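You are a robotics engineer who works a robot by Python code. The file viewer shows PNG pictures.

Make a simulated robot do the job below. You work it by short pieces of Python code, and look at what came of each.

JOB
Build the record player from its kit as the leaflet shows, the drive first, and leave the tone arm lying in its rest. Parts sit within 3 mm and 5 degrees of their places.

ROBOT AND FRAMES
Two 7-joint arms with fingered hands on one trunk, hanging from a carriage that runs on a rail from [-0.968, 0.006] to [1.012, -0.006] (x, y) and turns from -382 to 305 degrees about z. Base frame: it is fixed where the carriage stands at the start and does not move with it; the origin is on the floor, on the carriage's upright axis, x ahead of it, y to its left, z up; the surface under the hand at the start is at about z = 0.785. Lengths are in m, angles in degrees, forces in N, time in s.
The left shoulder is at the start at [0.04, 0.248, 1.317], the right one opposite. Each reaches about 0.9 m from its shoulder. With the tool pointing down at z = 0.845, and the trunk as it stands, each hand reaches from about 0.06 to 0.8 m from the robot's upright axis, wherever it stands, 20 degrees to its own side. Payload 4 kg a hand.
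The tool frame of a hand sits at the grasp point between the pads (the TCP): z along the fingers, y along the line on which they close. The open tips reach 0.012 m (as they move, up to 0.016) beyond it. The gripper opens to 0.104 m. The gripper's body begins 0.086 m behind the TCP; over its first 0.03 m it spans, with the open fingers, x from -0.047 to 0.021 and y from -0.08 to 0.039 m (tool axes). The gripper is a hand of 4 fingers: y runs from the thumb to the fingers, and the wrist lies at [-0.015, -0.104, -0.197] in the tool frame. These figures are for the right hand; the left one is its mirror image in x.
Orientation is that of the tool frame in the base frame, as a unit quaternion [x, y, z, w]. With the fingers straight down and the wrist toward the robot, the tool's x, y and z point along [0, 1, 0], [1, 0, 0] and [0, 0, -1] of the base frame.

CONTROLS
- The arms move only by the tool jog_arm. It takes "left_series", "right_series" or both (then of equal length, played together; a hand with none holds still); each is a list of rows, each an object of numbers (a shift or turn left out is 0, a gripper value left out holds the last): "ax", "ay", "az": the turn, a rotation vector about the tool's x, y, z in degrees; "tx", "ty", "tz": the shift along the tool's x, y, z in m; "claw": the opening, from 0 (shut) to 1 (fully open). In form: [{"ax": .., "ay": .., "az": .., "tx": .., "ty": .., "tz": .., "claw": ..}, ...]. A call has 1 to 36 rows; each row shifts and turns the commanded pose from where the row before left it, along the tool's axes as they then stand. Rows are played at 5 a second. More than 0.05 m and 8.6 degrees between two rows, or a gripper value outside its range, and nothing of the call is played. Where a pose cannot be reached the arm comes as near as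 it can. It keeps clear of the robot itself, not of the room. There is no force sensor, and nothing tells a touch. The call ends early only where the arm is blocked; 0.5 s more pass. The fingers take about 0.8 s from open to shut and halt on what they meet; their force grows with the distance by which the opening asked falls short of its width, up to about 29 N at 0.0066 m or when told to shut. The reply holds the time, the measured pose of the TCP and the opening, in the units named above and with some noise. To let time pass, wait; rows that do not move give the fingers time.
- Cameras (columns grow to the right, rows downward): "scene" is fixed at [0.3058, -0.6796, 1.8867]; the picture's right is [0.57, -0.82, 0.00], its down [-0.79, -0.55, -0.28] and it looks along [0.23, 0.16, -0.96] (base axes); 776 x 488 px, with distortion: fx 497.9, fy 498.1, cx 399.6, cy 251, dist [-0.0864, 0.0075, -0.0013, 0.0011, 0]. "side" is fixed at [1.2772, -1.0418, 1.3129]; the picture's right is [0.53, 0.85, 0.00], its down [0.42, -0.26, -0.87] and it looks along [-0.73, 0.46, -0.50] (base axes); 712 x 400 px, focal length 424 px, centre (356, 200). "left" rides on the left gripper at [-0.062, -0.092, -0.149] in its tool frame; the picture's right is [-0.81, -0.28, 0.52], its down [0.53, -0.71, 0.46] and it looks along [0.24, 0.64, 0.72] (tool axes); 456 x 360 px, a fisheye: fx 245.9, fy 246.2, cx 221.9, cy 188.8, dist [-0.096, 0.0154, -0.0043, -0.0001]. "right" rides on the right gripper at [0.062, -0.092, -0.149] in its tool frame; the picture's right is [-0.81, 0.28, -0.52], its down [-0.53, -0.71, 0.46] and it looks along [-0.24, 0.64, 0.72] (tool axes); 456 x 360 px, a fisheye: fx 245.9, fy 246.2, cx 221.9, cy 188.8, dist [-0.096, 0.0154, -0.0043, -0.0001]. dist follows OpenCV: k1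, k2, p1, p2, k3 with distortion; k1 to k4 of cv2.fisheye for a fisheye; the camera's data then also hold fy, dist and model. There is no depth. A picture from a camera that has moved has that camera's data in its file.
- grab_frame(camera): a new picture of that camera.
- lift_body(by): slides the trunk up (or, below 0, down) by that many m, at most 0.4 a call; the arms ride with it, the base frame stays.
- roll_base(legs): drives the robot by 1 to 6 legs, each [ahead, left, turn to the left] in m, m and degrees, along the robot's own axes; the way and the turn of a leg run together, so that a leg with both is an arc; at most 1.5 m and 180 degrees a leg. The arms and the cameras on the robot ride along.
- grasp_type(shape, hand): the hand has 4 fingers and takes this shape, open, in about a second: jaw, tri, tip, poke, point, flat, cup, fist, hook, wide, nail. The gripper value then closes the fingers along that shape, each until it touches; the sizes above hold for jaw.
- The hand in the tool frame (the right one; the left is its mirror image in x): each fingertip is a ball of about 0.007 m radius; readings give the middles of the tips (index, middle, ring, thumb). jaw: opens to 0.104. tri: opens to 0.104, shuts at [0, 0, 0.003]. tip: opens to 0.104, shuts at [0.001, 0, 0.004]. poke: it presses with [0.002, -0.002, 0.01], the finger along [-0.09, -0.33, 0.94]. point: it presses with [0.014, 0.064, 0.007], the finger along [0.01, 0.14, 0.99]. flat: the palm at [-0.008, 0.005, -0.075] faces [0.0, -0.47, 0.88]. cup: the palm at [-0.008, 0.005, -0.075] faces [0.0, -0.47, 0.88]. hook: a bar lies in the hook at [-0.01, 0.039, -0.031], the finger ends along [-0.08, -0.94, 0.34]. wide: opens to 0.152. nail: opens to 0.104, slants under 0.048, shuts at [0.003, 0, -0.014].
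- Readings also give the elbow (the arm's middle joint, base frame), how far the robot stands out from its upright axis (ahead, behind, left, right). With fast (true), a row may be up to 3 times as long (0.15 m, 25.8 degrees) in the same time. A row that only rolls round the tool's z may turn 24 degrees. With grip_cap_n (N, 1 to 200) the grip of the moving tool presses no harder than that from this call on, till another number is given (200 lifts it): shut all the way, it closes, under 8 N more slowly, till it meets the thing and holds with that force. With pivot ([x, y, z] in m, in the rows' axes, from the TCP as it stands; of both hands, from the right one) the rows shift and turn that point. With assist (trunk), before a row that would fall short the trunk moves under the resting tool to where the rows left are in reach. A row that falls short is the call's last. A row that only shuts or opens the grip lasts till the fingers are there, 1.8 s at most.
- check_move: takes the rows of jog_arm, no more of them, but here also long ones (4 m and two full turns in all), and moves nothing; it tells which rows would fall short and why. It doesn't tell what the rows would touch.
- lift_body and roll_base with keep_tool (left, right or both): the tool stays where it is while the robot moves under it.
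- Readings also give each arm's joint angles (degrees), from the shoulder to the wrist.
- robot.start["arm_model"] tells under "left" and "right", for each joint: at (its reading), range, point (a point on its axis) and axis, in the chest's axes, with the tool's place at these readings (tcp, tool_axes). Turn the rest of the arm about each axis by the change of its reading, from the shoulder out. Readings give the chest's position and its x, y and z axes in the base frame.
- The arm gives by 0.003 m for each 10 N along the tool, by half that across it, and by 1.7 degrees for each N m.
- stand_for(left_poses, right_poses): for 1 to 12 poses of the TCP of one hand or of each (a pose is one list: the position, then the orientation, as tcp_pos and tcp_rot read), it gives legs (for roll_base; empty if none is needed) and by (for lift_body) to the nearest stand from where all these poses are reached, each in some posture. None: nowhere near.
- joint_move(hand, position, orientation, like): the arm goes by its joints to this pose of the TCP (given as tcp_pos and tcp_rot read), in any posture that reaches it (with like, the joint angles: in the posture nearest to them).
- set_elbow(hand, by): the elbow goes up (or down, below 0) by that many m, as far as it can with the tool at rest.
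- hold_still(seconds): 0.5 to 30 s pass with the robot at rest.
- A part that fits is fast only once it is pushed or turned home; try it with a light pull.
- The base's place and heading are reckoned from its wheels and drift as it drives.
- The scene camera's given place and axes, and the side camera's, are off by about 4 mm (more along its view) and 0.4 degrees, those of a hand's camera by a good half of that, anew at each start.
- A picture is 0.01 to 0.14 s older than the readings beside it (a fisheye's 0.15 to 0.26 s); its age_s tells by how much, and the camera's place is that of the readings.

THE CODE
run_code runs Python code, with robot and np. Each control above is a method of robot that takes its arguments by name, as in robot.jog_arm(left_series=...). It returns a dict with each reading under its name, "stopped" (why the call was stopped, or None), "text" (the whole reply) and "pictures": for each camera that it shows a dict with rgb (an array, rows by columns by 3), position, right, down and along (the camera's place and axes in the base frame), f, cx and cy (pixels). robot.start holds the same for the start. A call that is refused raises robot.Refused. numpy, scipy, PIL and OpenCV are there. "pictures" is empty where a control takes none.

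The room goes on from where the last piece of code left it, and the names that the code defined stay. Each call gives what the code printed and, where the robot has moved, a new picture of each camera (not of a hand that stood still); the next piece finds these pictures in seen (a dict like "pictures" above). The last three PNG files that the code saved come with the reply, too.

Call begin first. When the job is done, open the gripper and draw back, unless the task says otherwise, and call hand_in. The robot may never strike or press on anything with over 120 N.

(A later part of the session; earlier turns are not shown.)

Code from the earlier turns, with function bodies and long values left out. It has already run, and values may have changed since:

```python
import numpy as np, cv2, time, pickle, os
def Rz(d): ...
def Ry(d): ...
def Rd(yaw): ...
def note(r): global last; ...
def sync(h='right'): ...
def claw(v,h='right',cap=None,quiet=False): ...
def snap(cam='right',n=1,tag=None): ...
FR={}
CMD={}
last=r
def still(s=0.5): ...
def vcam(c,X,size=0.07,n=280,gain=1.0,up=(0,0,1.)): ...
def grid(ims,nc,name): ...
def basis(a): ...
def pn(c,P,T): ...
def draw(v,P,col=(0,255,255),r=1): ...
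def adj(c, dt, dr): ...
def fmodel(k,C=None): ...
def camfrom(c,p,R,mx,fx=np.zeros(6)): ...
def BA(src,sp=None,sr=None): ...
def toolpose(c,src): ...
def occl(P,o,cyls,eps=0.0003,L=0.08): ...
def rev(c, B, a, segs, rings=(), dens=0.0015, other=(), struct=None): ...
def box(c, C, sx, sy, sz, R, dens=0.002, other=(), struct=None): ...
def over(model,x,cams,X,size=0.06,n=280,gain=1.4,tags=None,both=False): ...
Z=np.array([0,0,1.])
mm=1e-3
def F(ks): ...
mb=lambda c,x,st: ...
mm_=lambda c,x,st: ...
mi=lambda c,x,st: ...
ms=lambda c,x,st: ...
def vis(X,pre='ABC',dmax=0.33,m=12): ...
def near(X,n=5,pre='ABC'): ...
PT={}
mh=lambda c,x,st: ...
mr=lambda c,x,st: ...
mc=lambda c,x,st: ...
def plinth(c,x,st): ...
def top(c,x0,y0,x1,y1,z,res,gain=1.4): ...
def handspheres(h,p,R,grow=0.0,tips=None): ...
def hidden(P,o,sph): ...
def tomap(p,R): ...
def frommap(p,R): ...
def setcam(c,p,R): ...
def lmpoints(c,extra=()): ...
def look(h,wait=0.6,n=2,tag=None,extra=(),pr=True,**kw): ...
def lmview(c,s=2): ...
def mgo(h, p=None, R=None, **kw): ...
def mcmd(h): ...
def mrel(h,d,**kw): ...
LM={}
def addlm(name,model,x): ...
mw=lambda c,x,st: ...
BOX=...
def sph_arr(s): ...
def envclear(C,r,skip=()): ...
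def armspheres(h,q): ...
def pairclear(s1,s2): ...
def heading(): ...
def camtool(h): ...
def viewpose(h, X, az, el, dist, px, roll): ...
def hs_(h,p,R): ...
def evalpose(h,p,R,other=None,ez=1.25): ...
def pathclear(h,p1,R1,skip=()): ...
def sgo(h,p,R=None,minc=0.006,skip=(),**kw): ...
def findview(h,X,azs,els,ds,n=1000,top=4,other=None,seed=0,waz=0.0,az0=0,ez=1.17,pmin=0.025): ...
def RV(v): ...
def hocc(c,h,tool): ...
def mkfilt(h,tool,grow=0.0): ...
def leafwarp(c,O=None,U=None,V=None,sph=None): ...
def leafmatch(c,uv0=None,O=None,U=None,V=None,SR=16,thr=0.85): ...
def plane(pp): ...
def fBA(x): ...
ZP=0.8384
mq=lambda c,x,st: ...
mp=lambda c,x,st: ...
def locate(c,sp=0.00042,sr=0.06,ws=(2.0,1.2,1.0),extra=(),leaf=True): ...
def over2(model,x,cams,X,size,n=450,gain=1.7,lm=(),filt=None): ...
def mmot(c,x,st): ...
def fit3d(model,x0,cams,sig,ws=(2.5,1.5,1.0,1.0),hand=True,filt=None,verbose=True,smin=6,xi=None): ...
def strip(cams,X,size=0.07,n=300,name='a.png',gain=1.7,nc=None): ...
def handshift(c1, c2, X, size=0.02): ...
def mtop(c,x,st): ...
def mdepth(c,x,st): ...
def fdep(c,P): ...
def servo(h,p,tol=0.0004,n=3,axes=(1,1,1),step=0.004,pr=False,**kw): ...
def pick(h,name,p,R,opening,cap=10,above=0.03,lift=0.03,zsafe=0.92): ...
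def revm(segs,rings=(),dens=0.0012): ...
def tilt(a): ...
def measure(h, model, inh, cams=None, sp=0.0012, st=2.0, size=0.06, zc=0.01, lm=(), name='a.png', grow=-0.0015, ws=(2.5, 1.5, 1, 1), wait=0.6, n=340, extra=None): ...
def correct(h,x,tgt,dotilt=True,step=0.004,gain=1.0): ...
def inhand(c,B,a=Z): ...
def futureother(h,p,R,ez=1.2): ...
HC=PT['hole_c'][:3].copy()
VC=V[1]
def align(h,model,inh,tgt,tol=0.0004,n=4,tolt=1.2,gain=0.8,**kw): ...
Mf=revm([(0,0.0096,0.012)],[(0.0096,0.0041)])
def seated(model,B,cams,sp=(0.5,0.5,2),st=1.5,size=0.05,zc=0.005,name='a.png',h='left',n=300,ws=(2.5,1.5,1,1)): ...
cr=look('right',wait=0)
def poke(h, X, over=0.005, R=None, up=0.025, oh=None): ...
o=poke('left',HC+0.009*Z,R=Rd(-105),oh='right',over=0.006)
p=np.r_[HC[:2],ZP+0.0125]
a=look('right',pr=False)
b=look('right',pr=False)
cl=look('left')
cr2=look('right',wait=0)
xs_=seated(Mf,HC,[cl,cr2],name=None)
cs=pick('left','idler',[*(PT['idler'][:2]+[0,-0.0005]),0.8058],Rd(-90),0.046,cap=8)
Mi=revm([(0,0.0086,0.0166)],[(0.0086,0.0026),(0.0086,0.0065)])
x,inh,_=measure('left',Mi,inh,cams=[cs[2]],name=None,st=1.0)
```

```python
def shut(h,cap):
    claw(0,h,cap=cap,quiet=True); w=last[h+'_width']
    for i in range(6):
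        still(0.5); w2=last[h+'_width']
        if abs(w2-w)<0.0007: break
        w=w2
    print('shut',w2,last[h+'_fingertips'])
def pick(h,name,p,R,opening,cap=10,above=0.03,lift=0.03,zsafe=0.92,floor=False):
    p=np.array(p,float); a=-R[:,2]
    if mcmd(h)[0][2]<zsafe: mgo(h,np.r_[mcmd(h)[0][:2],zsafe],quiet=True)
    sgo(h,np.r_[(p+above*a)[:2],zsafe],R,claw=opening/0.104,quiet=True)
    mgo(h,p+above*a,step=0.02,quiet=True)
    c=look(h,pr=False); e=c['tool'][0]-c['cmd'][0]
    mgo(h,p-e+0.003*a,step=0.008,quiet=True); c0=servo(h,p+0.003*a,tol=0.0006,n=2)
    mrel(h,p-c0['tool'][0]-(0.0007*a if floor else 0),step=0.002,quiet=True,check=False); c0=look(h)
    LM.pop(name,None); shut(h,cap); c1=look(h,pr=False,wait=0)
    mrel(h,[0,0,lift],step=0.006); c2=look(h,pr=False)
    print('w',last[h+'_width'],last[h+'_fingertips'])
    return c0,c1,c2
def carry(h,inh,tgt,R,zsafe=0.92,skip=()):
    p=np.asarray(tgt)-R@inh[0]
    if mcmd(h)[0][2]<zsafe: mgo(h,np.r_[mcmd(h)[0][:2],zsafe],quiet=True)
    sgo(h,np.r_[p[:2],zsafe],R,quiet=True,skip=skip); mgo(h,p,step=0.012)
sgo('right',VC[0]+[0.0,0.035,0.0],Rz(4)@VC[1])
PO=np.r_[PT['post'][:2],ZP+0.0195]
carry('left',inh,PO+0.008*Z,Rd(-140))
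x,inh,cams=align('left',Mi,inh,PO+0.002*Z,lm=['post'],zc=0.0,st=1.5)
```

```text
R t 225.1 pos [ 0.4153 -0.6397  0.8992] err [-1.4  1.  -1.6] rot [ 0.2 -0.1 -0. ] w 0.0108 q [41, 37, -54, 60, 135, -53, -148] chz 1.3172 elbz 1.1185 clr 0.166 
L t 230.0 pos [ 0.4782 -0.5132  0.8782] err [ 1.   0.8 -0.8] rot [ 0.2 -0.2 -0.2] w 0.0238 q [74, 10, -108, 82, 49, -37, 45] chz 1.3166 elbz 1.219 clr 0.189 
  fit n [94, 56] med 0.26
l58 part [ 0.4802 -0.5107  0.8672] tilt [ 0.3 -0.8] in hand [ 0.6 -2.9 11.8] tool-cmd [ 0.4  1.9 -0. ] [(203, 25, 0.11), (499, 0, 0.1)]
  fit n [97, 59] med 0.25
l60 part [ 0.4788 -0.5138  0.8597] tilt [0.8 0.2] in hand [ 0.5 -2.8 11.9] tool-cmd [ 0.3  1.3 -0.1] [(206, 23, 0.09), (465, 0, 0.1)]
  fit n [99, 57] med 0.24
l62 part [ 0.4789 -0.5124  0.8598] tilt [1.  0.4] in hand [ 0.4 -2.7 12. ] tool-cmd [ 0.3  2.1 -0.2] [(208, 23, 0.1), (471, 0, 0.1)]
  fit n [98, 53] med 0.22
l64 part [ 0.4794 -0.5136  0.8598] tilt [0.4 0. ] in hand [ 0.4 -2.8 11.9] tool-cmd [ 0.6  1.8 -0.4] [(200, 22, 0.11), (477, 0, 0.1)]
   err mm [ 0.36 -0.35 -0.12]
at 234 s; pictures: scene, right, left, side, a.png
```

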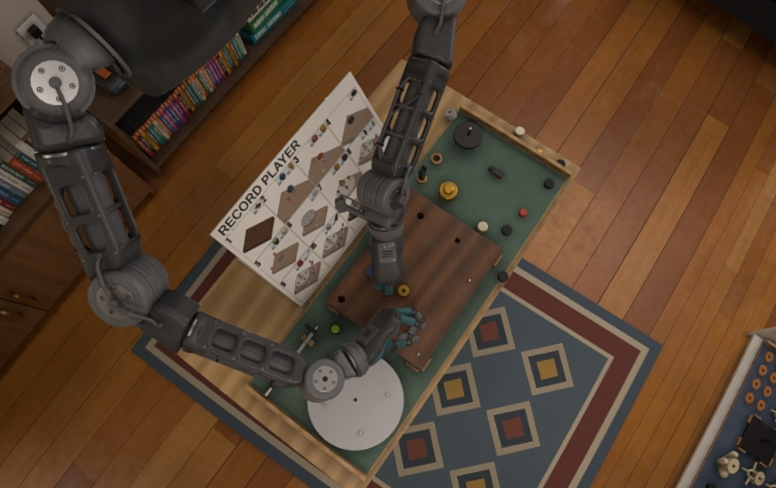

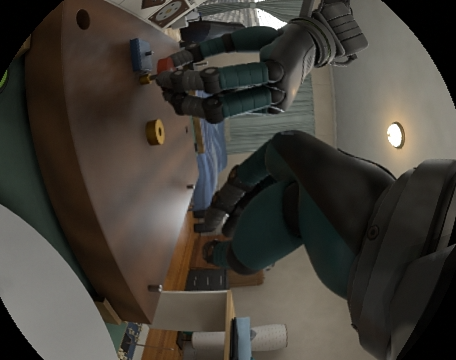

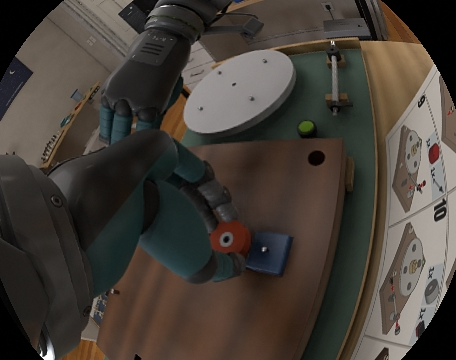

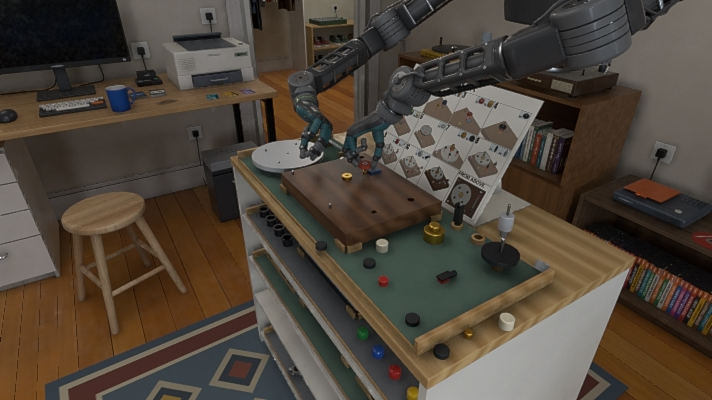

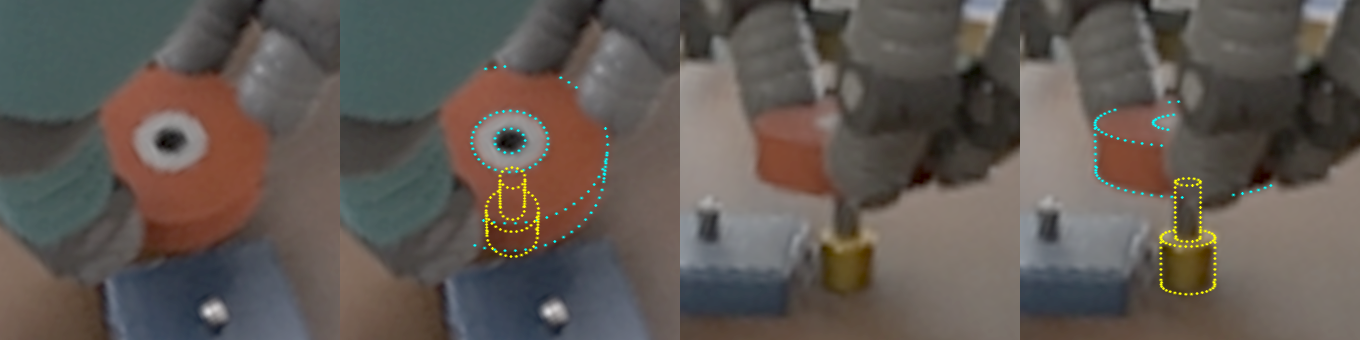

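```python
def lower(h,model,inh,dz,step=0.0015,d=(0,0,0),**kw):
    mrel(h,np.array([0,0,-dz])+d,step=step,quiet=True,check=False)
    x,i2,cams=measure(h,model,inh,**kw); print('   slip mm',((i2[0]-inh[0])*1e3).round(1),'tilt in hand',np.degrees(np.arccos(min(1,i2[1]@inh[1]))).round(1))
    return x,i2,cams
x,i2,cams=lower('left',Mi,inh,0.006,zc=0,lm=['post'],name=None)
if x[2]<PO[2]-0.0025 and np.linalg.norm(i2[0]-inh[0])<0.0012:
    x,i2,cams=lower('left',Mi,inh,x[2]-(ZP+0.0092),zc=0,lm=['post'])
```

```text
fit n [94, 64] med 0.23
l66 part [ 0.4785 -0.5138  0.8581] tilt [ 2.3 -0.1] in hand [ 0.2 -3.4 10.5] tool-cmd [-0.7  1.   2.5] [(195, 22, 0.1), (459, 0, 0.1)]
   slip mm [-0.3 -0.7 -1.4] tilt in hand 2.0
at 236 s; pictures: scene, left, side
```

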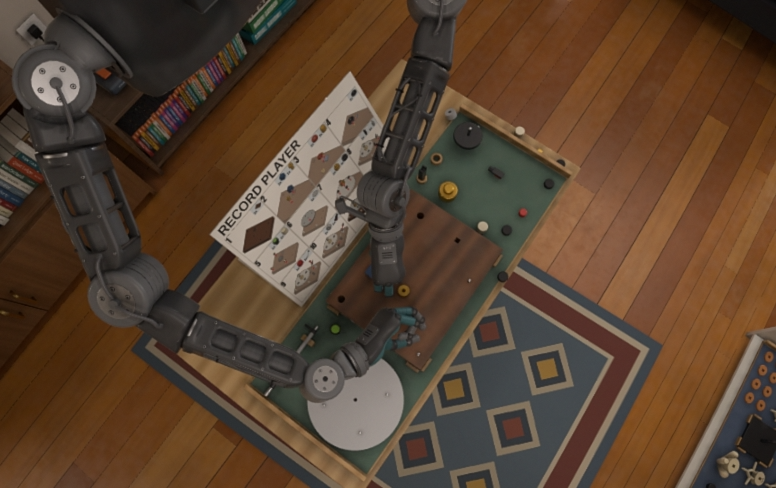

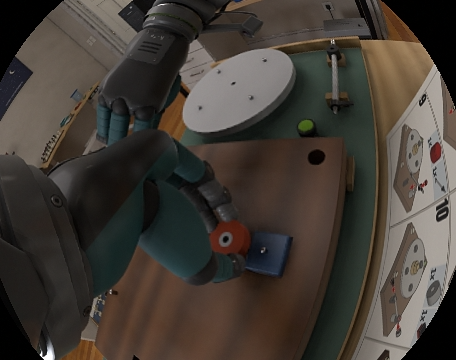

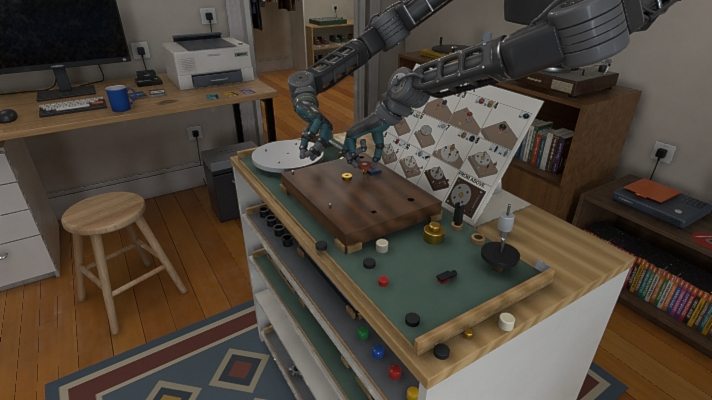

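```python
def wiggle(h,r0=0.0005,r1=0.0014,turns=3,per=8,dz=0.0,axis=Z,d0=(0,0,0)):
    p0,R=CMD[h]; u,v,a=basis(axis); n=turns*per; pts=[np.zeros(3)]
    for i in range(n):
        r=r0+(r1-r0)*np.sin(np.pi*min(1,(i+0.5)/n*1.0))**0.8; th=2*np.pi*i/per
        pts.append(np.asarray(d0)+r*(np.cos(th)*u+np.sin(th)*v)-a*dz*(i+1)/n)
    pts.append(np.asarray(d0)-a*dz); rows=[]
    for A,B in zip(pts[:-1],pts[1:]):
        t=R.T@(B-A); rows.append(dict(tx=float(t[0]),ty=float(t[1]),tz=float(t[2])))
    r=note(robot.jog_arm(**{h+'_series':rows})); CMD[h]=(p0+pts[-1],R)
    if r['stopped']: print(r['stopped']); sync(h)
mrel('left',[0,0,0.0015],quiet=True,check=False)
wiggle('left',d0=[0,0.0008,0],dz=0.001)
x,i2,cams=measure('left',Mi,i2,zc=0,lm=['post'])
```

```text
fit n [92, 59] med 0.22
l68 part [ 0.4785 -0.5132  0.855 ] tilt [ 1.3 -0.9] in hand [ 0.2 -2.9 11.8] tool-cmd [-0.3  1.3  0.2] [(194, 22, 0.12), (453, 0, 0.1)]
at 242 s; pictures: scene, side, a.png
```

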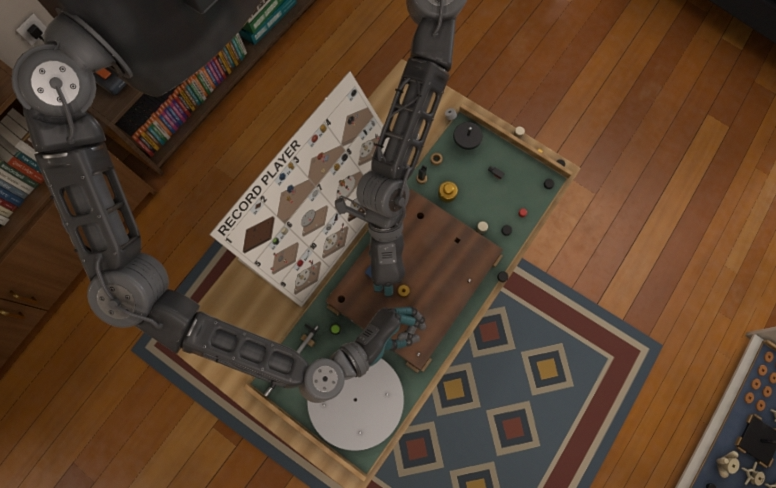

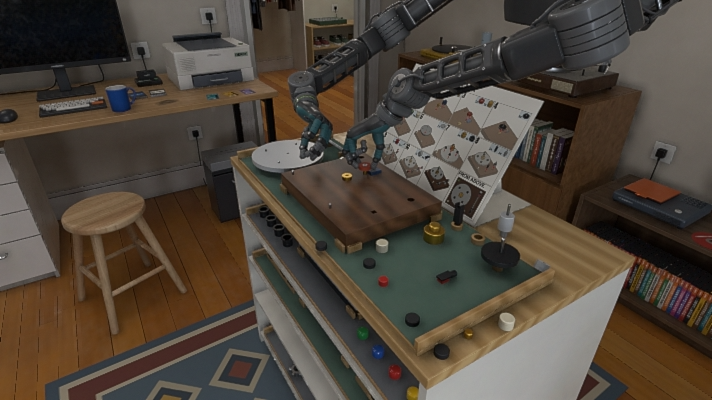

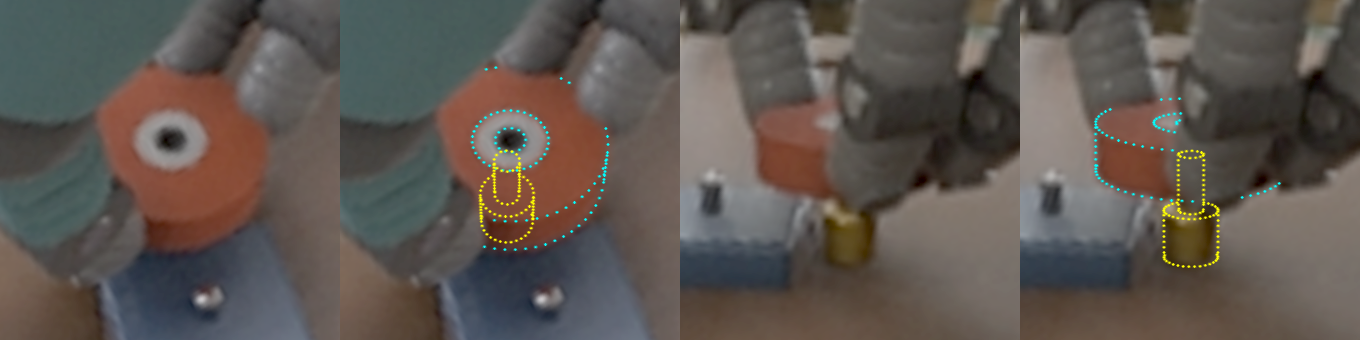

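```python
x,i3,cams=lower('left',Mi,i2,0.0075,zc=0,name=None)
x,i3,cams=lower('left',Mi,i2,0.003,zc=0,name=None)
mrel('left',[0,0,0.002],quiet=True,check=False)
claw(0.42,'left',cap=10,quiet=True); mrel('left',[0,0,0.04],step=0.008,quiet=True)
cl=look('left',extra=[(PO-0.005*Z,0.018)]); cr=look('right',wait=0,extra=[(PO-0.005*Z,0.018)])
xi_=seated(Mi,np.r_[PO[:2],ZP+0.009],[cl,cr],size=0.07,n=340)
```

```text
fit n [92, 60] med 0.21
l70 part [ 0.4789 -0.5133  0.8479] tilt [ 1.4 -0.7] in hand [ 0.3 -3.1 11.5] tool-cmd [-0.   1.   0.3] [(180, 21, 0.13), (432, 0, 0.1)]
   slip mm [ 0.1 -0.2 -0.3] tilt in hand 0.1
  fit n [97, 61] med 0.24
l72 part [ 0.4788 -0.5136  0.8478] tilt [ 0.6 -0.4] in hand [ 0.5 -3.1 11.4] tool-cmd [-0.3  1.   3.1] [(180, 21, 0.11), (429, 0, 0.1)]
   slip mm [ 0.3 -0.2 -0.4] tilt in hand 0.9
l74 tool [ 0.4765 -0.5147  0.8975] -cmd [ 0.17  1.29 -0.57] [ 0.09 -0.09 -0.14] -avg [ 0.69 -0.87  0.12] q (205, 26, 0.1)
r75 tool [ 0.4158 -0.6393  0.8983] -cmd [-0.92  1.48 -2.6 ] [ 0.3  -0.06  0.02] -avg [0.39 0.23 0.4 ] q (509, 0, 0.1)
seated [ 0.4787 -0.5133  0.8481] d [-0.29 -0.04  0.69] tilt [ 0.2 -0.3]
at 249 s; pictures: scene, left, side, a.png
```

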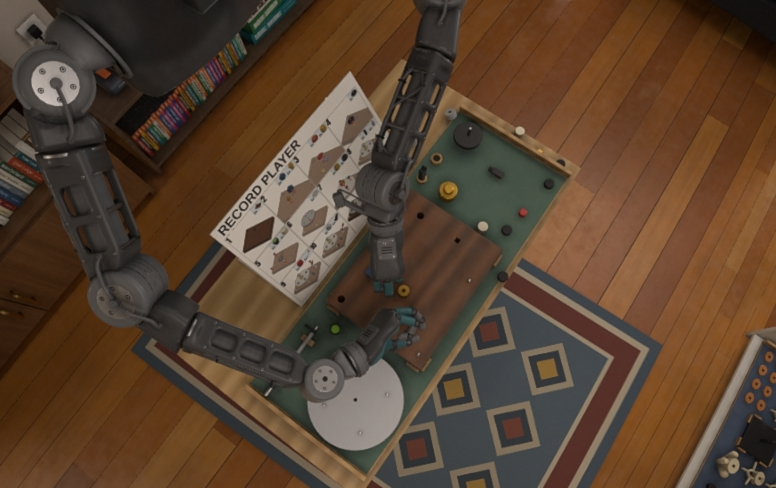

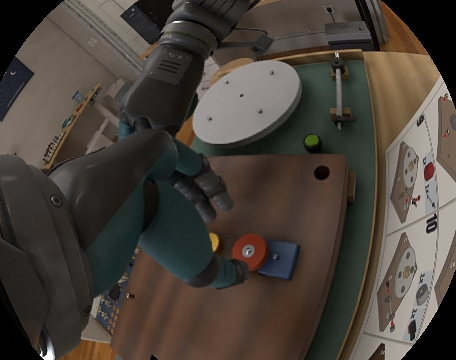

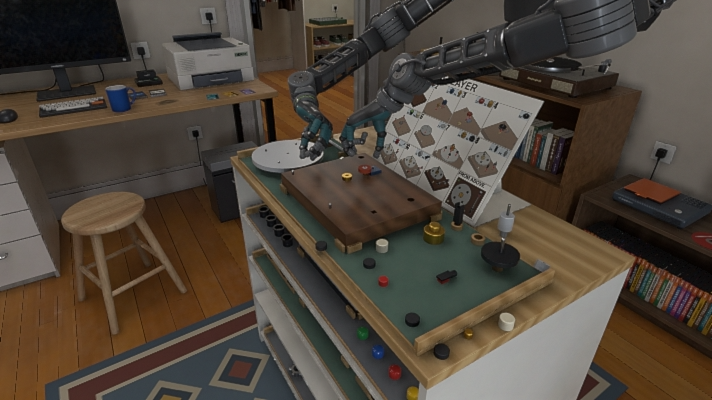

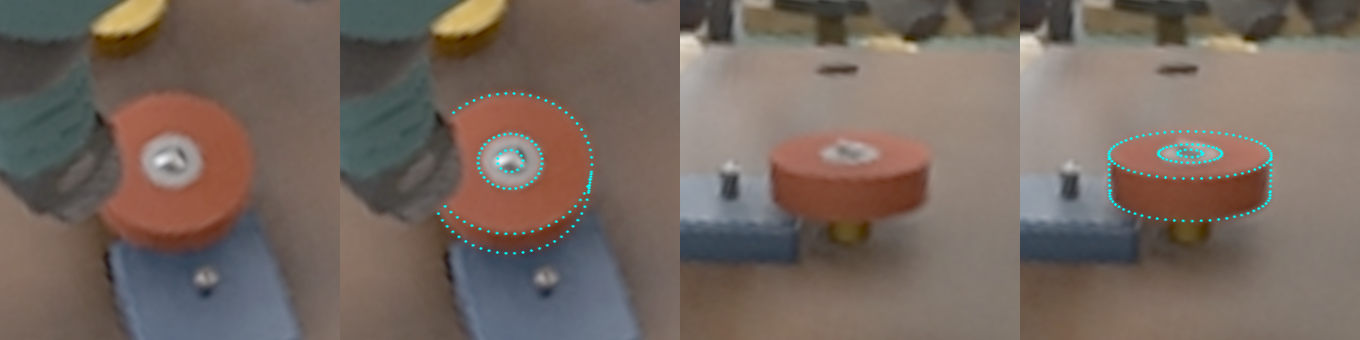

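```python
addlm('idler_in',Mi,np.r_[xi_[:3],0,0]); LM.pop('post'); PT['idler_in']=xi_
mgo('left',np.r_[mcmd('left')[0][:2],0.92],quiet=True)
sgo('left',[0.975,-0.66,0.92],Rd(-90),quiet=True)
note(robot.grasp_type(shape='tip',hand='left')); claw(0.26,'left',quiet=True)
mgo('left',[0.995,-0.665,0.845],Rd(-110),step=0.02); c1=look('left')
mgo('left',[0.985,-0.66,0.845],Rd(-150),step=0.02); c2=look('left')
def mrim(c,x,st): return box(c,np.array([(x[0]+x[1])/2,-0.564,(0.785+x[2])/2]),x[1]-x[0],0.322,x[2]-0.785,Rz(x[3]),dens=0.006,struct=st)
frim=lambda c,P:(P[:,2]>0.79)|(P[:,0]>0.95)
cams=[c1,c2]+F('A1 A2 A3 A4 A0')
xr=fit3d(mrim,[0.942,0.952,0.812,-0.25],cams,[3*mm]*3+[0.3],ws=(5,3,2,1,1),filt=frim); print(xr)
PT['pulley']=fit3d(mc,[0.9655,-0.6335,0.796,0.007,0.011],[c1,c2,FR['A2'],FR['A4']],[1*mm]*3+[0.5*mm,1*mm],hand=False,filt=lambda c,P:~hidden(P,c['position'],handspheres('left',*c['tool'],0,c['read']['left_fingertips'])[:-9])); print(PT['pulley'])
PT['pad4']=fit3d(mc,[0.967,-0.6925,0.794,0.0119,0.0087],[c1,c2,FR['A2'],FR['A4']],[2*mm]*3+[0.3*mm,0.3*mm],hand=True); print(PT['pad4'])
ims=over(mrim,xr,[c1,c2,FR['A2'],FR['A4']],[0.955,-0.64,0.8],0.12,n=340)+over(mc,PT['pulley'],[c1,c2],PT['pulley'][:3]-0.005*Z,0.04,n=340,both=True)
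grid(ims,4,'a.png')
```

```text
L t 257.1 pos [ 0.9955 -0.6645  0.8454] err [0.5 0.5 0.4] rot [ 0.4  0.3 -0.1] w 0.0269 q [66, 48, -98, 57, 106, -24, -22] chz 1.3185 elbz 1.2155 clr 0.318 
l76 tool [ 0.995  -0.665   0.8454] -cmd [-0.04 -0.04  0.44] [ 0.31  0.21 -0.08] -avg [-0.31 -0.53 -0.22] q (417, 0, 0.06)
L t 259.2 pos [ 0.9856 -0.6595  0.8459] err [0.6 0.5 0.9] rot [ 0.2  0.1 -0. ] w 0.0269 q [62, 31, -80, 20, 127, -61, -91] chz 1.3151 elbz 1.1827 clr 0.262 
l77 tool [ 0.9845 -0.6594  0.8453] -cmd [-0.51  0.61  0.28] [ 0.28  0.13 -0.04] -avg [ 0.31  0.36 -0.01] q (839, 0, 0.09)
  fit n [87, 95, 46, 97, 76, 125, 43] med 0.13
[ 0.9436  0.9535  0.8137 -0.3116]
  fit n [50, 49, 52, 50] med 0.25
[ 0.964  -0.6332  0.7946  0.0066  0.0101]
  fit n [55, 63, 76] med 0.13
[ 0.9669 -0.6928  0.7936  0.0119  0.0085]
at 260 s; pictures: scene, left, side, a.png
```

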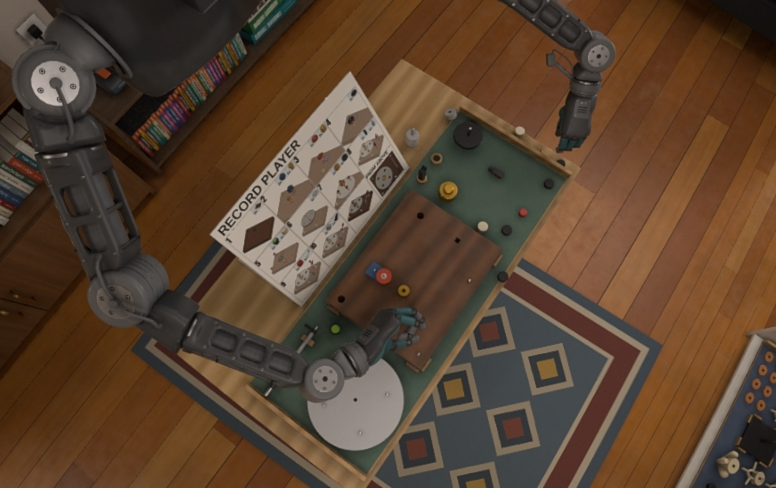

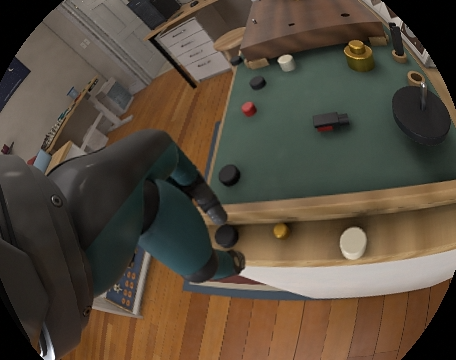

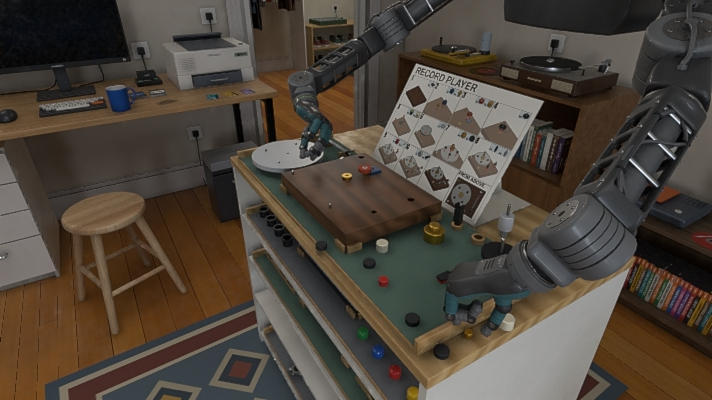

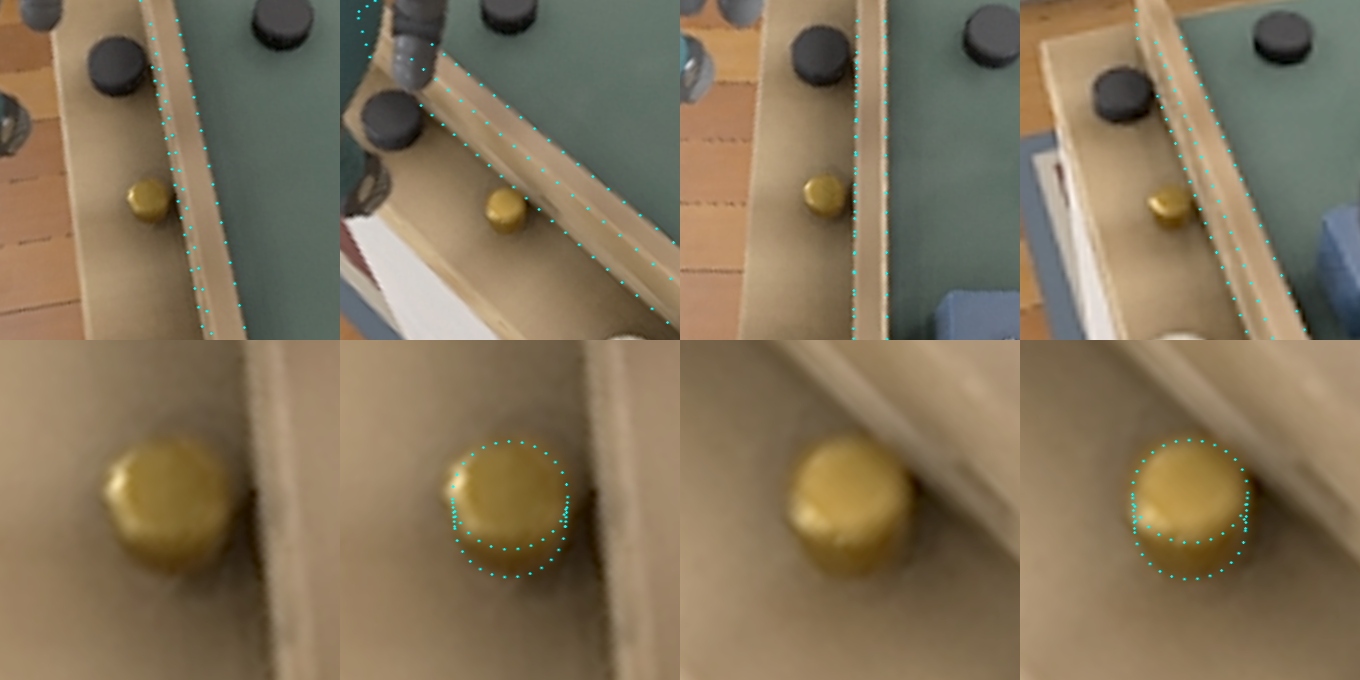

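```python
PT['rim']=xr; LM['rim']=lambda c:(lambda P,T,s:(P[P[:,2]>0.81],T[P[:,2]>0.81]))(*mrim(c,xr,None)); addlm('pad4',mc,PT['pad4'])
mgo('left',[0.985,-0.64,0.85],Rd(-90),quiet=True)
Rp=Ry(14)@Rd(-90); print(Rp[:,2])
pc=np.array([0.9646,-0.6333,0.7928]); p=pc-Rp@np.array([0,0,0.0032])
cs=pick('left','pulley',p,Rp,0.026,cap=8,zsafe=0.85,above=0.035,lift=0.004)
d=snap('side',2,'d')
grid([vcam(c,pc,0.06,300,1.6)['rgb'] for c in cs]+[vcam(d,pc+0.02*Z,0.1,300,1.6)['rgb']],4,'a.png')
```

```text
[-0.2419  0.     -0.9703]
l79 servo err [-0.11  0.05  0.48] (482, 0, 0.07)
l80 tool [ 0.9659 -0.6354  0.7976] -cmd [ 0.89 -0.43  1.85] [ 0.18  0.01 -0.14] -avg [ 0.21  0.23 -0.16] q (454, 0, 0.07)
shut 0.0093 [[-0.0021, 0.009, 0.0037], [0.0085, -0.0035, -0.0551], [0.0254, -0.0053, -0.0632], [-0.001, -0.0138, 0.0024]]
L t 269.8 pos [ 0.9651 -0.634   0.7989] err [ 0.1  1.  -0.8] rot [-0.   0.  -0.2] w 0.0091 q [64, 50, -105, 62, 97, -12, 15] chz 1.3163 elbz 1.2068 clr 0.317 
w 0.0082 [[-0.0005, 0.0103, 0.0034], [0.0077, -0.0039, -0.0545], [0.0253, -0.0058, -0.0628], [0.0004, -0.015, 0.0032]]
at 270 s; pictures: scene, left, side, a.png
```

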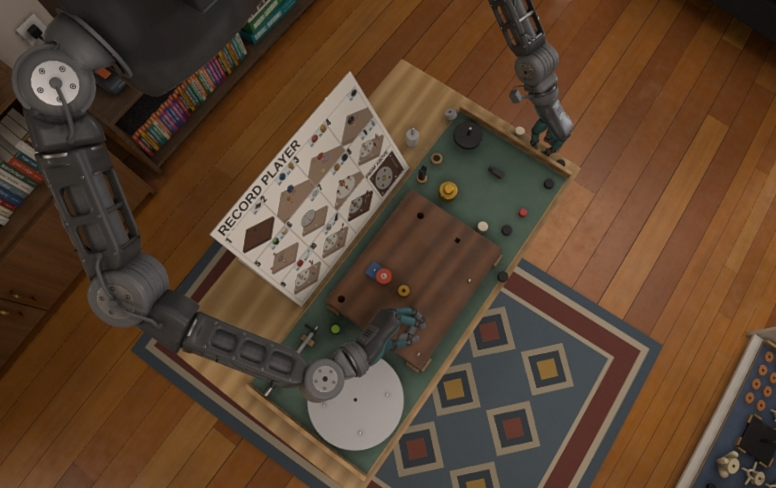

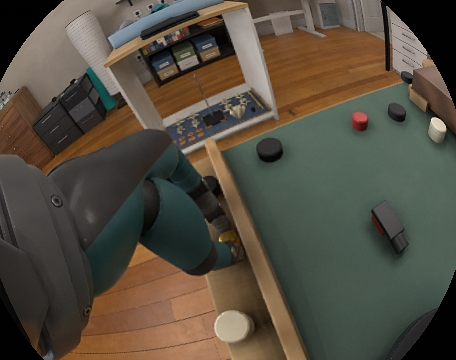

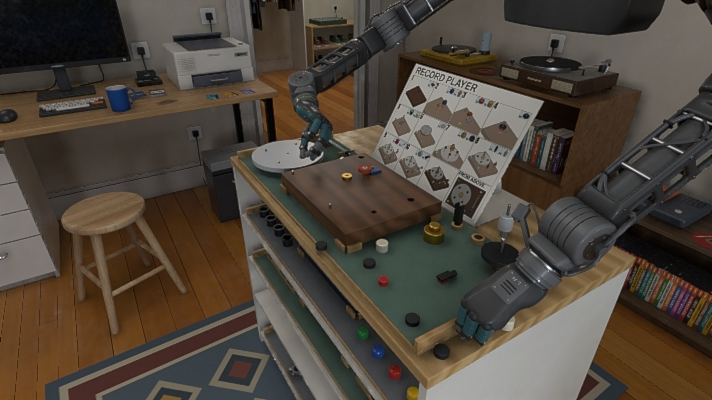

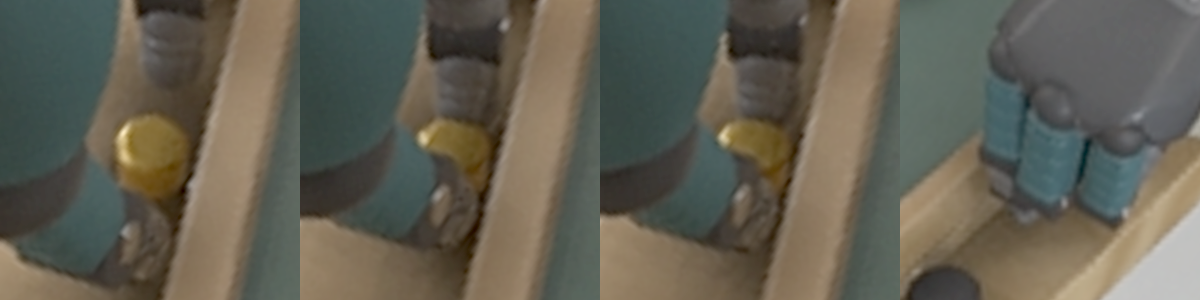

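```python
Mp=revm([(0,0.0105,0.0069)],dens=0.0008)
inh=inhand(cs[0],[0.9646,-0.6333,0.785]); inh=(inh[0]+[0,-0.001,0],inh[1])
mrel('left',-Rp[:,2]*0.04,step=0.006); c=look('left'); print(last['left_width'],last['left_fingertips'])
MS=np.array([0.4791,-0.4889,ZP+0.008+0.007])
carry('left',inh,MS+0.012*Z,Rz(-80)@Rp)
x,inh,cams=measure('left',Mp,inh,zc=0.003,size=0.05,st=4,sp=0.0015); print(last['left_fingertips'])
```

```text
L t 272.1 pos [ 0.9741 -0.634   0.838 ] err [-0.6  1.  -0.5] rot [ 0.1  0.  -0.2] w 0.0082 q [69, 54, -106, 69, 92, -15, 20] chz 1.3164 elbz 1.2321 clr 0.332 
l83 tool [ 0.9747 -0.6337  0.8382] -cmd [ 0.02  1.33 -0.31] [ 0.06 -0.06 -0.15] -avg [0.78 0.01 0.13] q (506, 0, 0.1)
0.0082 [[-0.0005, 0.0103, 0.0034], [0.0077, -0.0039, -0.0545], [0.0253, -0.0058, -0.0628], [0.0004, -0.015, 0.0032]]
L t 278.0 pos [ 0.4763 -0.4889  0.8784] err [0.  1.8 0.4] rot [ 0.2 -0.1  0.1] w 0.0084 q [67, 9, -97, 65, 107, -44, -33] chz 1.315 elbz 1.1855 clr 0.192 
  fit n [63, 46] med 0.15
l84 part [ 0.4791 -0.4869  0.8661] tilt [-1.1 -4.5] in hand [ 1.  -3.5 12.5] tool-cmd [-0.2  1.1  0.5] [(100, 52, 0.09), (620, 0, 0.1)]
[[-0.0005, 0.0103, 0.0034], [0.0077, -0.0039, -0.0545], [0.0253, -0.0058, -0.0628], [-0.0004, -0.0148, 0.0036]]
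at 279 s; pictures: scene, left, side, a.png
```

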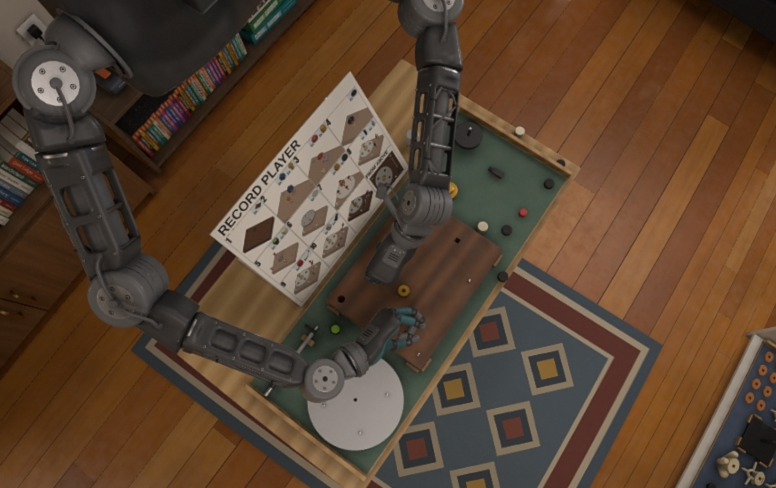

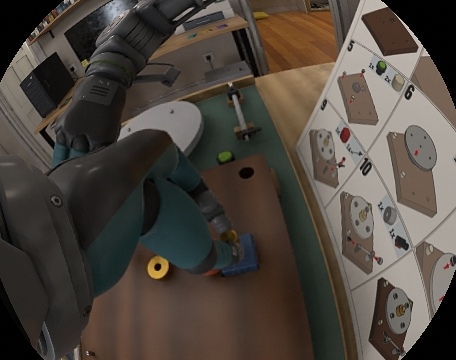

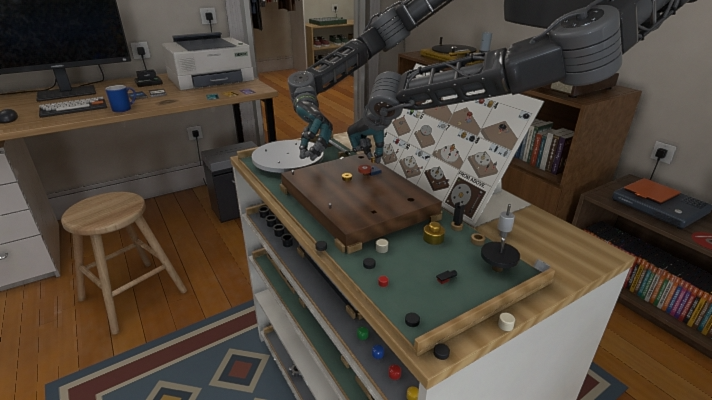

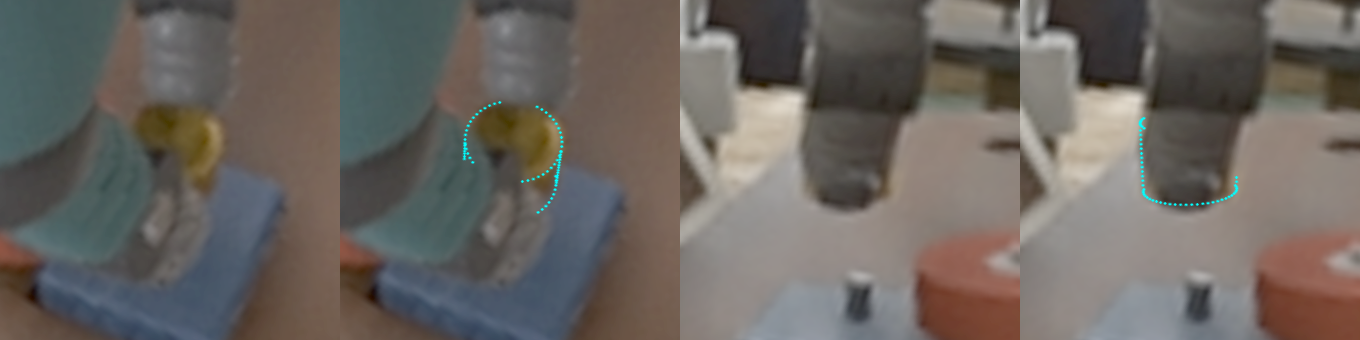

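```python
res=[]
for yw in(-35,-10):
    R=Rz(yw)@Rp; mgo('left',np.array([0.475,-0.53,0.885])-R@inh[0],R,quiet=True)
    x,i2,cams=measure('left',Mp,inh,zc=0.004,size=0.04,st=5,sp=0.0015,name='a.png' if yw==-35 else 'b.png'); res.append((i2,cams)); print(i2)
```

```text
fit n [42, 63] med 0.22
l86 part [ 0.4759 -0.5299  0.8833] tilt [ 0.8 -6.2] in hand [ 2.3 -3.5 13.2] tool-cmd [-0.1  0.7 -0.7] [(299, 19, 0.1), (659, 0, 0.09)]
(array([ 0.0023, -0.0035,  0.0132]), array([-0.3177,  0.0715, -0.9455]))
  fit n [43, 53] med 0.14
l88 part [ 0.4758 -0.5289  0.884 ] tilt [ 1.4 -3.2] in hand [ 2.2 -3.2 13.2] tool-cmd [-0.2  1.6 -0. ] [(244, 5, 0.09), (656, 0, 0.09)]
(array([ 0.0022, -0.0032,  0.0132]), array([-0.2886,  0.0349, -0.9568]))
at 283 s; pictures: scene, left, side, a.png, b.png
```

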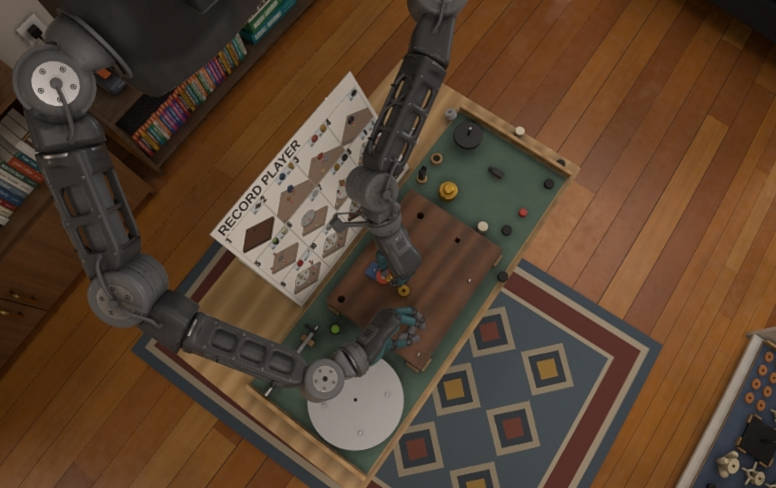

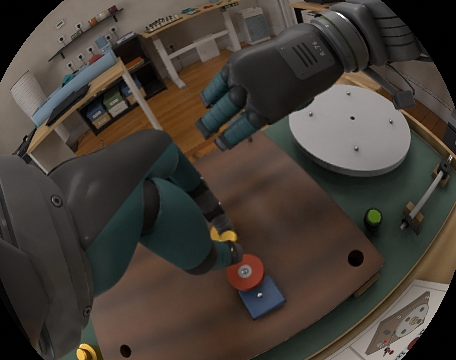

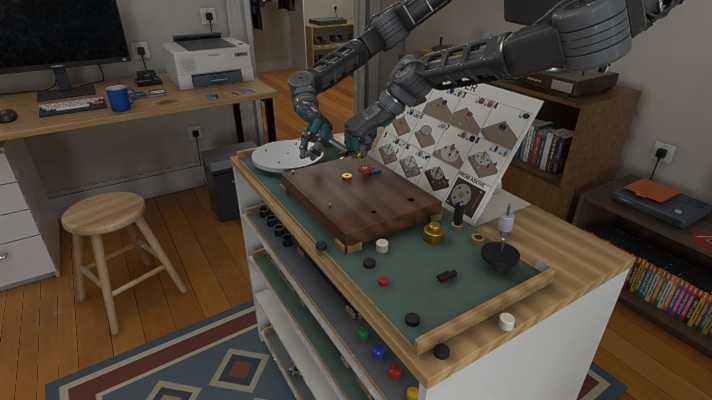

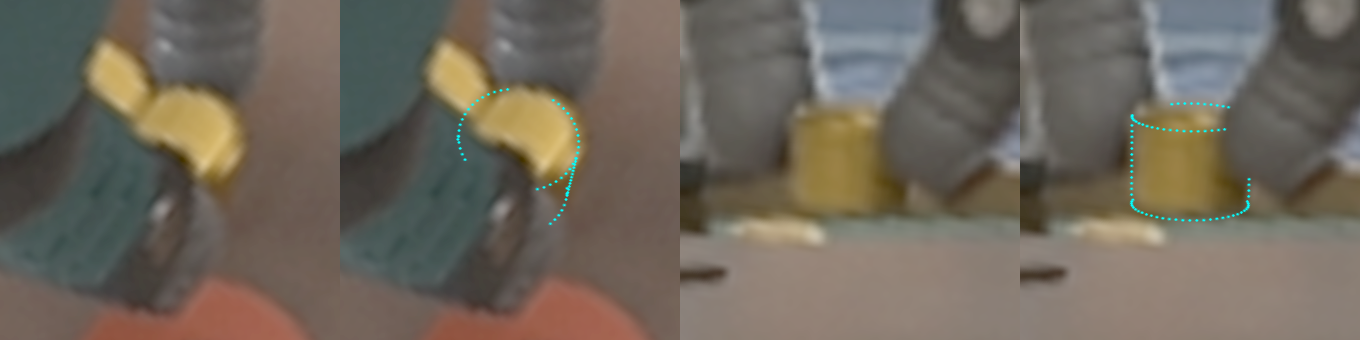

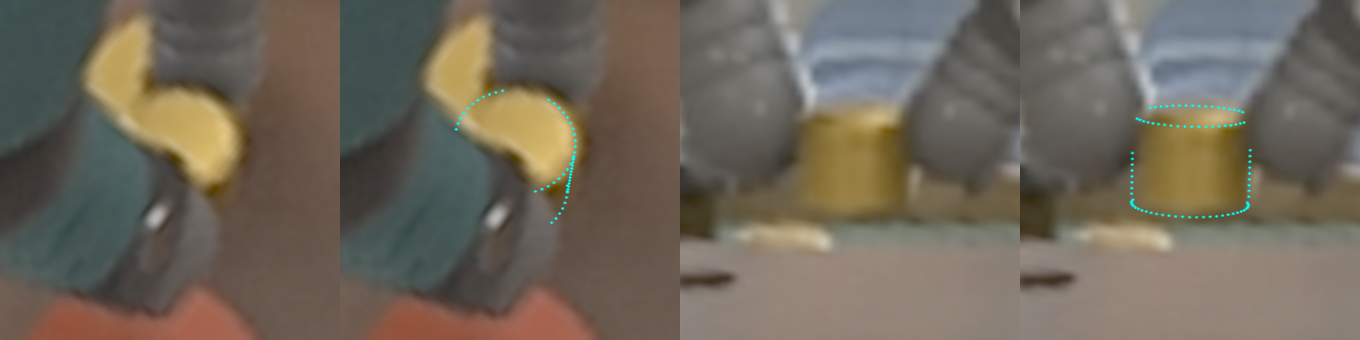

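```python
def totool(c,tool,ref):
    # camera c re-expressed as if the hand had stood at pose ref
    p,R=tool; Q=ref[1]@R.T; d=dict(c); d['position']=ref[0]+Q@(c['position']-p)
    for a in('right','down','along'): d[a]=Q@c[a]
    return d
def fitinhand(h,model,inh,pairs,sp=0.001,st=3,ex0=(),exs=(),size=0.04,zc=0.004,name='a.png',grow=-0.0015,n=300,own=1):
    ref=pairs[-1][0]['tool']; cams=[totool(c,a['tool'],ref) for a,c in pairs]+[pairs[-1][0]]*own
    p,R=ref; x0=np.r_[p+R@inh[0],tilt(R@inh[1]),ex0]; fl=mkfilt(h,ref,grow)
    x=fit3d(model,x0,cams,[sp]*3+[st]*2+list(exs),hand=False,filt=fl,ws=(1.5,1,1))
    new=(R.T@(x[:3]-p),R.T@RV([x[3],x[4],0])@Z); print('in hand',(new[0]*1e3).round(2),new[1].round(3),'tilt',x[3:5].round(1),x[5:])
    if name: grid(over2(model,x,cams,x[:3]+zc*Z,size,n=n,filt=fl)[1::2],len(cams),name)
    return new
Mp_=lambda c,x,st: rev(c,x[:3],RV([x[3],x[4],0])@Z,[(0,x[6],x[5])],dens=0.0008,struct=st)
inh=fitinhand('left',Mp_,res[1][0],[(FR['l84'],FR['r85']),tuple(res[0][1]),tuple(res[1][1])],ex0=(0.0065,0.0105),exs=(0.0005,0.0005),st=2)
msh=lambda c,x,st: rev(c,np.r_[x[:2],ZP+0.0082],Z,[(0,x[2],x[3])],dens=0.0006,struct=st)
cams=F('l14 l22 r23 l30 l40 r41 l46 l50 l74 r75 r85')
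xsh=fit3d(msh,[0.4791,-0.4889,0.006,0.0018],cams,[0.7*mm]*3+[0.3*mm],ws=(1,1,1),hand=False); print(xsh)
grid(over(msh,xsh,cams[:10],np.r_[xsh[:2],0.85],0.016,n=140),10,'b.png')
```

```text
fit n [24, 64, 63, 47] med 0.27
in hand [ 2.   -3.01 12.79] [-0.314  0.043 -0.948] tilt [ 1.6 -4.8] [0.0065 0.0102]
  fit n [40, 40, 46, 37, 34, 41, 34, 34, 40, 38, 39] med 0.22
[ 0.4786 -0.4882  0.0062  0.0017]
at 283 s; pictures: a.png, b.png
```

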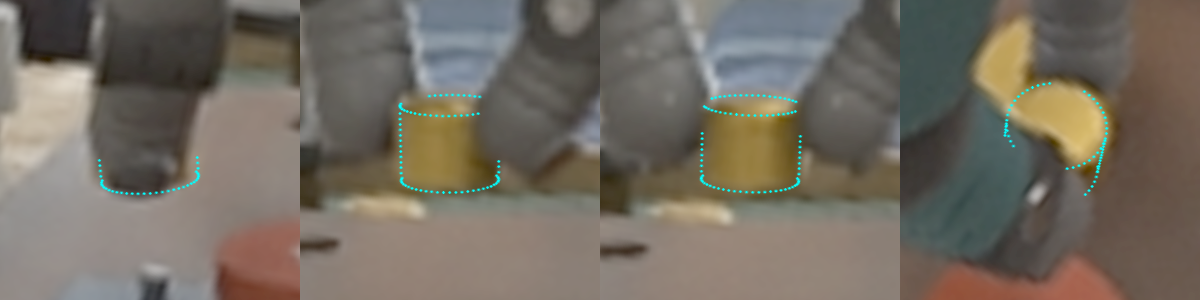

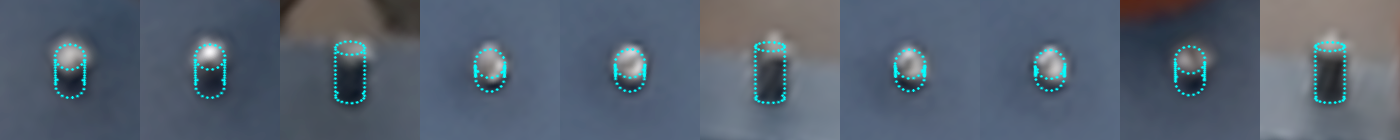

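```python
def alignT(h,inh,tgt,tol=0.0003,n=5,extra=()):
    for i in range(n):
        c=look(h,pr=False,extra=extra); p,R=c['tool']; e=np.asarray(tgt)-(p+R@inh[0])
        if np.hypot(*e[:2])<tol and abs(e[2])<0.001: break
        if np.abs(e).max()>0.012: raise RuntimeError('far')
        if i<n-1: mrel(h,e*(1 if np.abs(e[:2]).max()>0.001 else 0.6),step=0.003,quiet=True,check=False)
    print(c['tag'],'align err',(-e*1e3).round(2),'tilt',tilt(R@inh[1]).round(1),c['q']); return c
def upright(R,inh):
    t=tilt(R@inh[1]); return RV([-t[0],-t[1],0])@R
def where(h,inh,e0=None,**kw):
    c=look(h,pr=False,**kw); p,R=c['tool']; g=p-c['cmd'][0]
    print(c['tag'],'part(if not slipped)',(p+R@inh[0]),'give',((g-(0 if e0 is None else e0))*1e3).round(1)); return c
a=np.array([-0.285,0.03,-0.958]); inh=(inh[0],a/np.linalg.norm(a))
MS=np.array([0.4788,-0.4885,ZP+0.015])
R=upright(Rz(-84)@Rp,inh)
mgo('left',MS+0.025*Z-R@inh[0],R,quiet=True); mgo('left',MS+0.004*Z-R@inh[0],step=0.008,quiet=True)
c=alignT('left',inh,MS+0.0015*Z); e0=c['tool'][0]-c['cmd'][0]; r0=look('right',wait=0,pr=False)
wiggle('left',r0=0.0003,r1=0.001,dz=0.0045)
c2=where('left',inh,e0); r1=look('right',wait=0,pr=False)
print(handshift(c,c2,c['tool'][0]+c['tool'][1]@(inh[0]+0.0105*inh[1]),0.005))
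strip([c,r0,c2,r1],MS+0.003*Z,0.04)
```

```text
l94 align err [ 0.11  0.74 -0.15] tilt [0.2 0.3] (110, 52, 0.09)
l96 part(if not slipped) [ 0.479  -0.4887  0.8503] give [ 0.  -0.9  0.1]
(array([0. , 0.2]), 0.91)
at 297 s; pictures: scene, left, side, a.png
```

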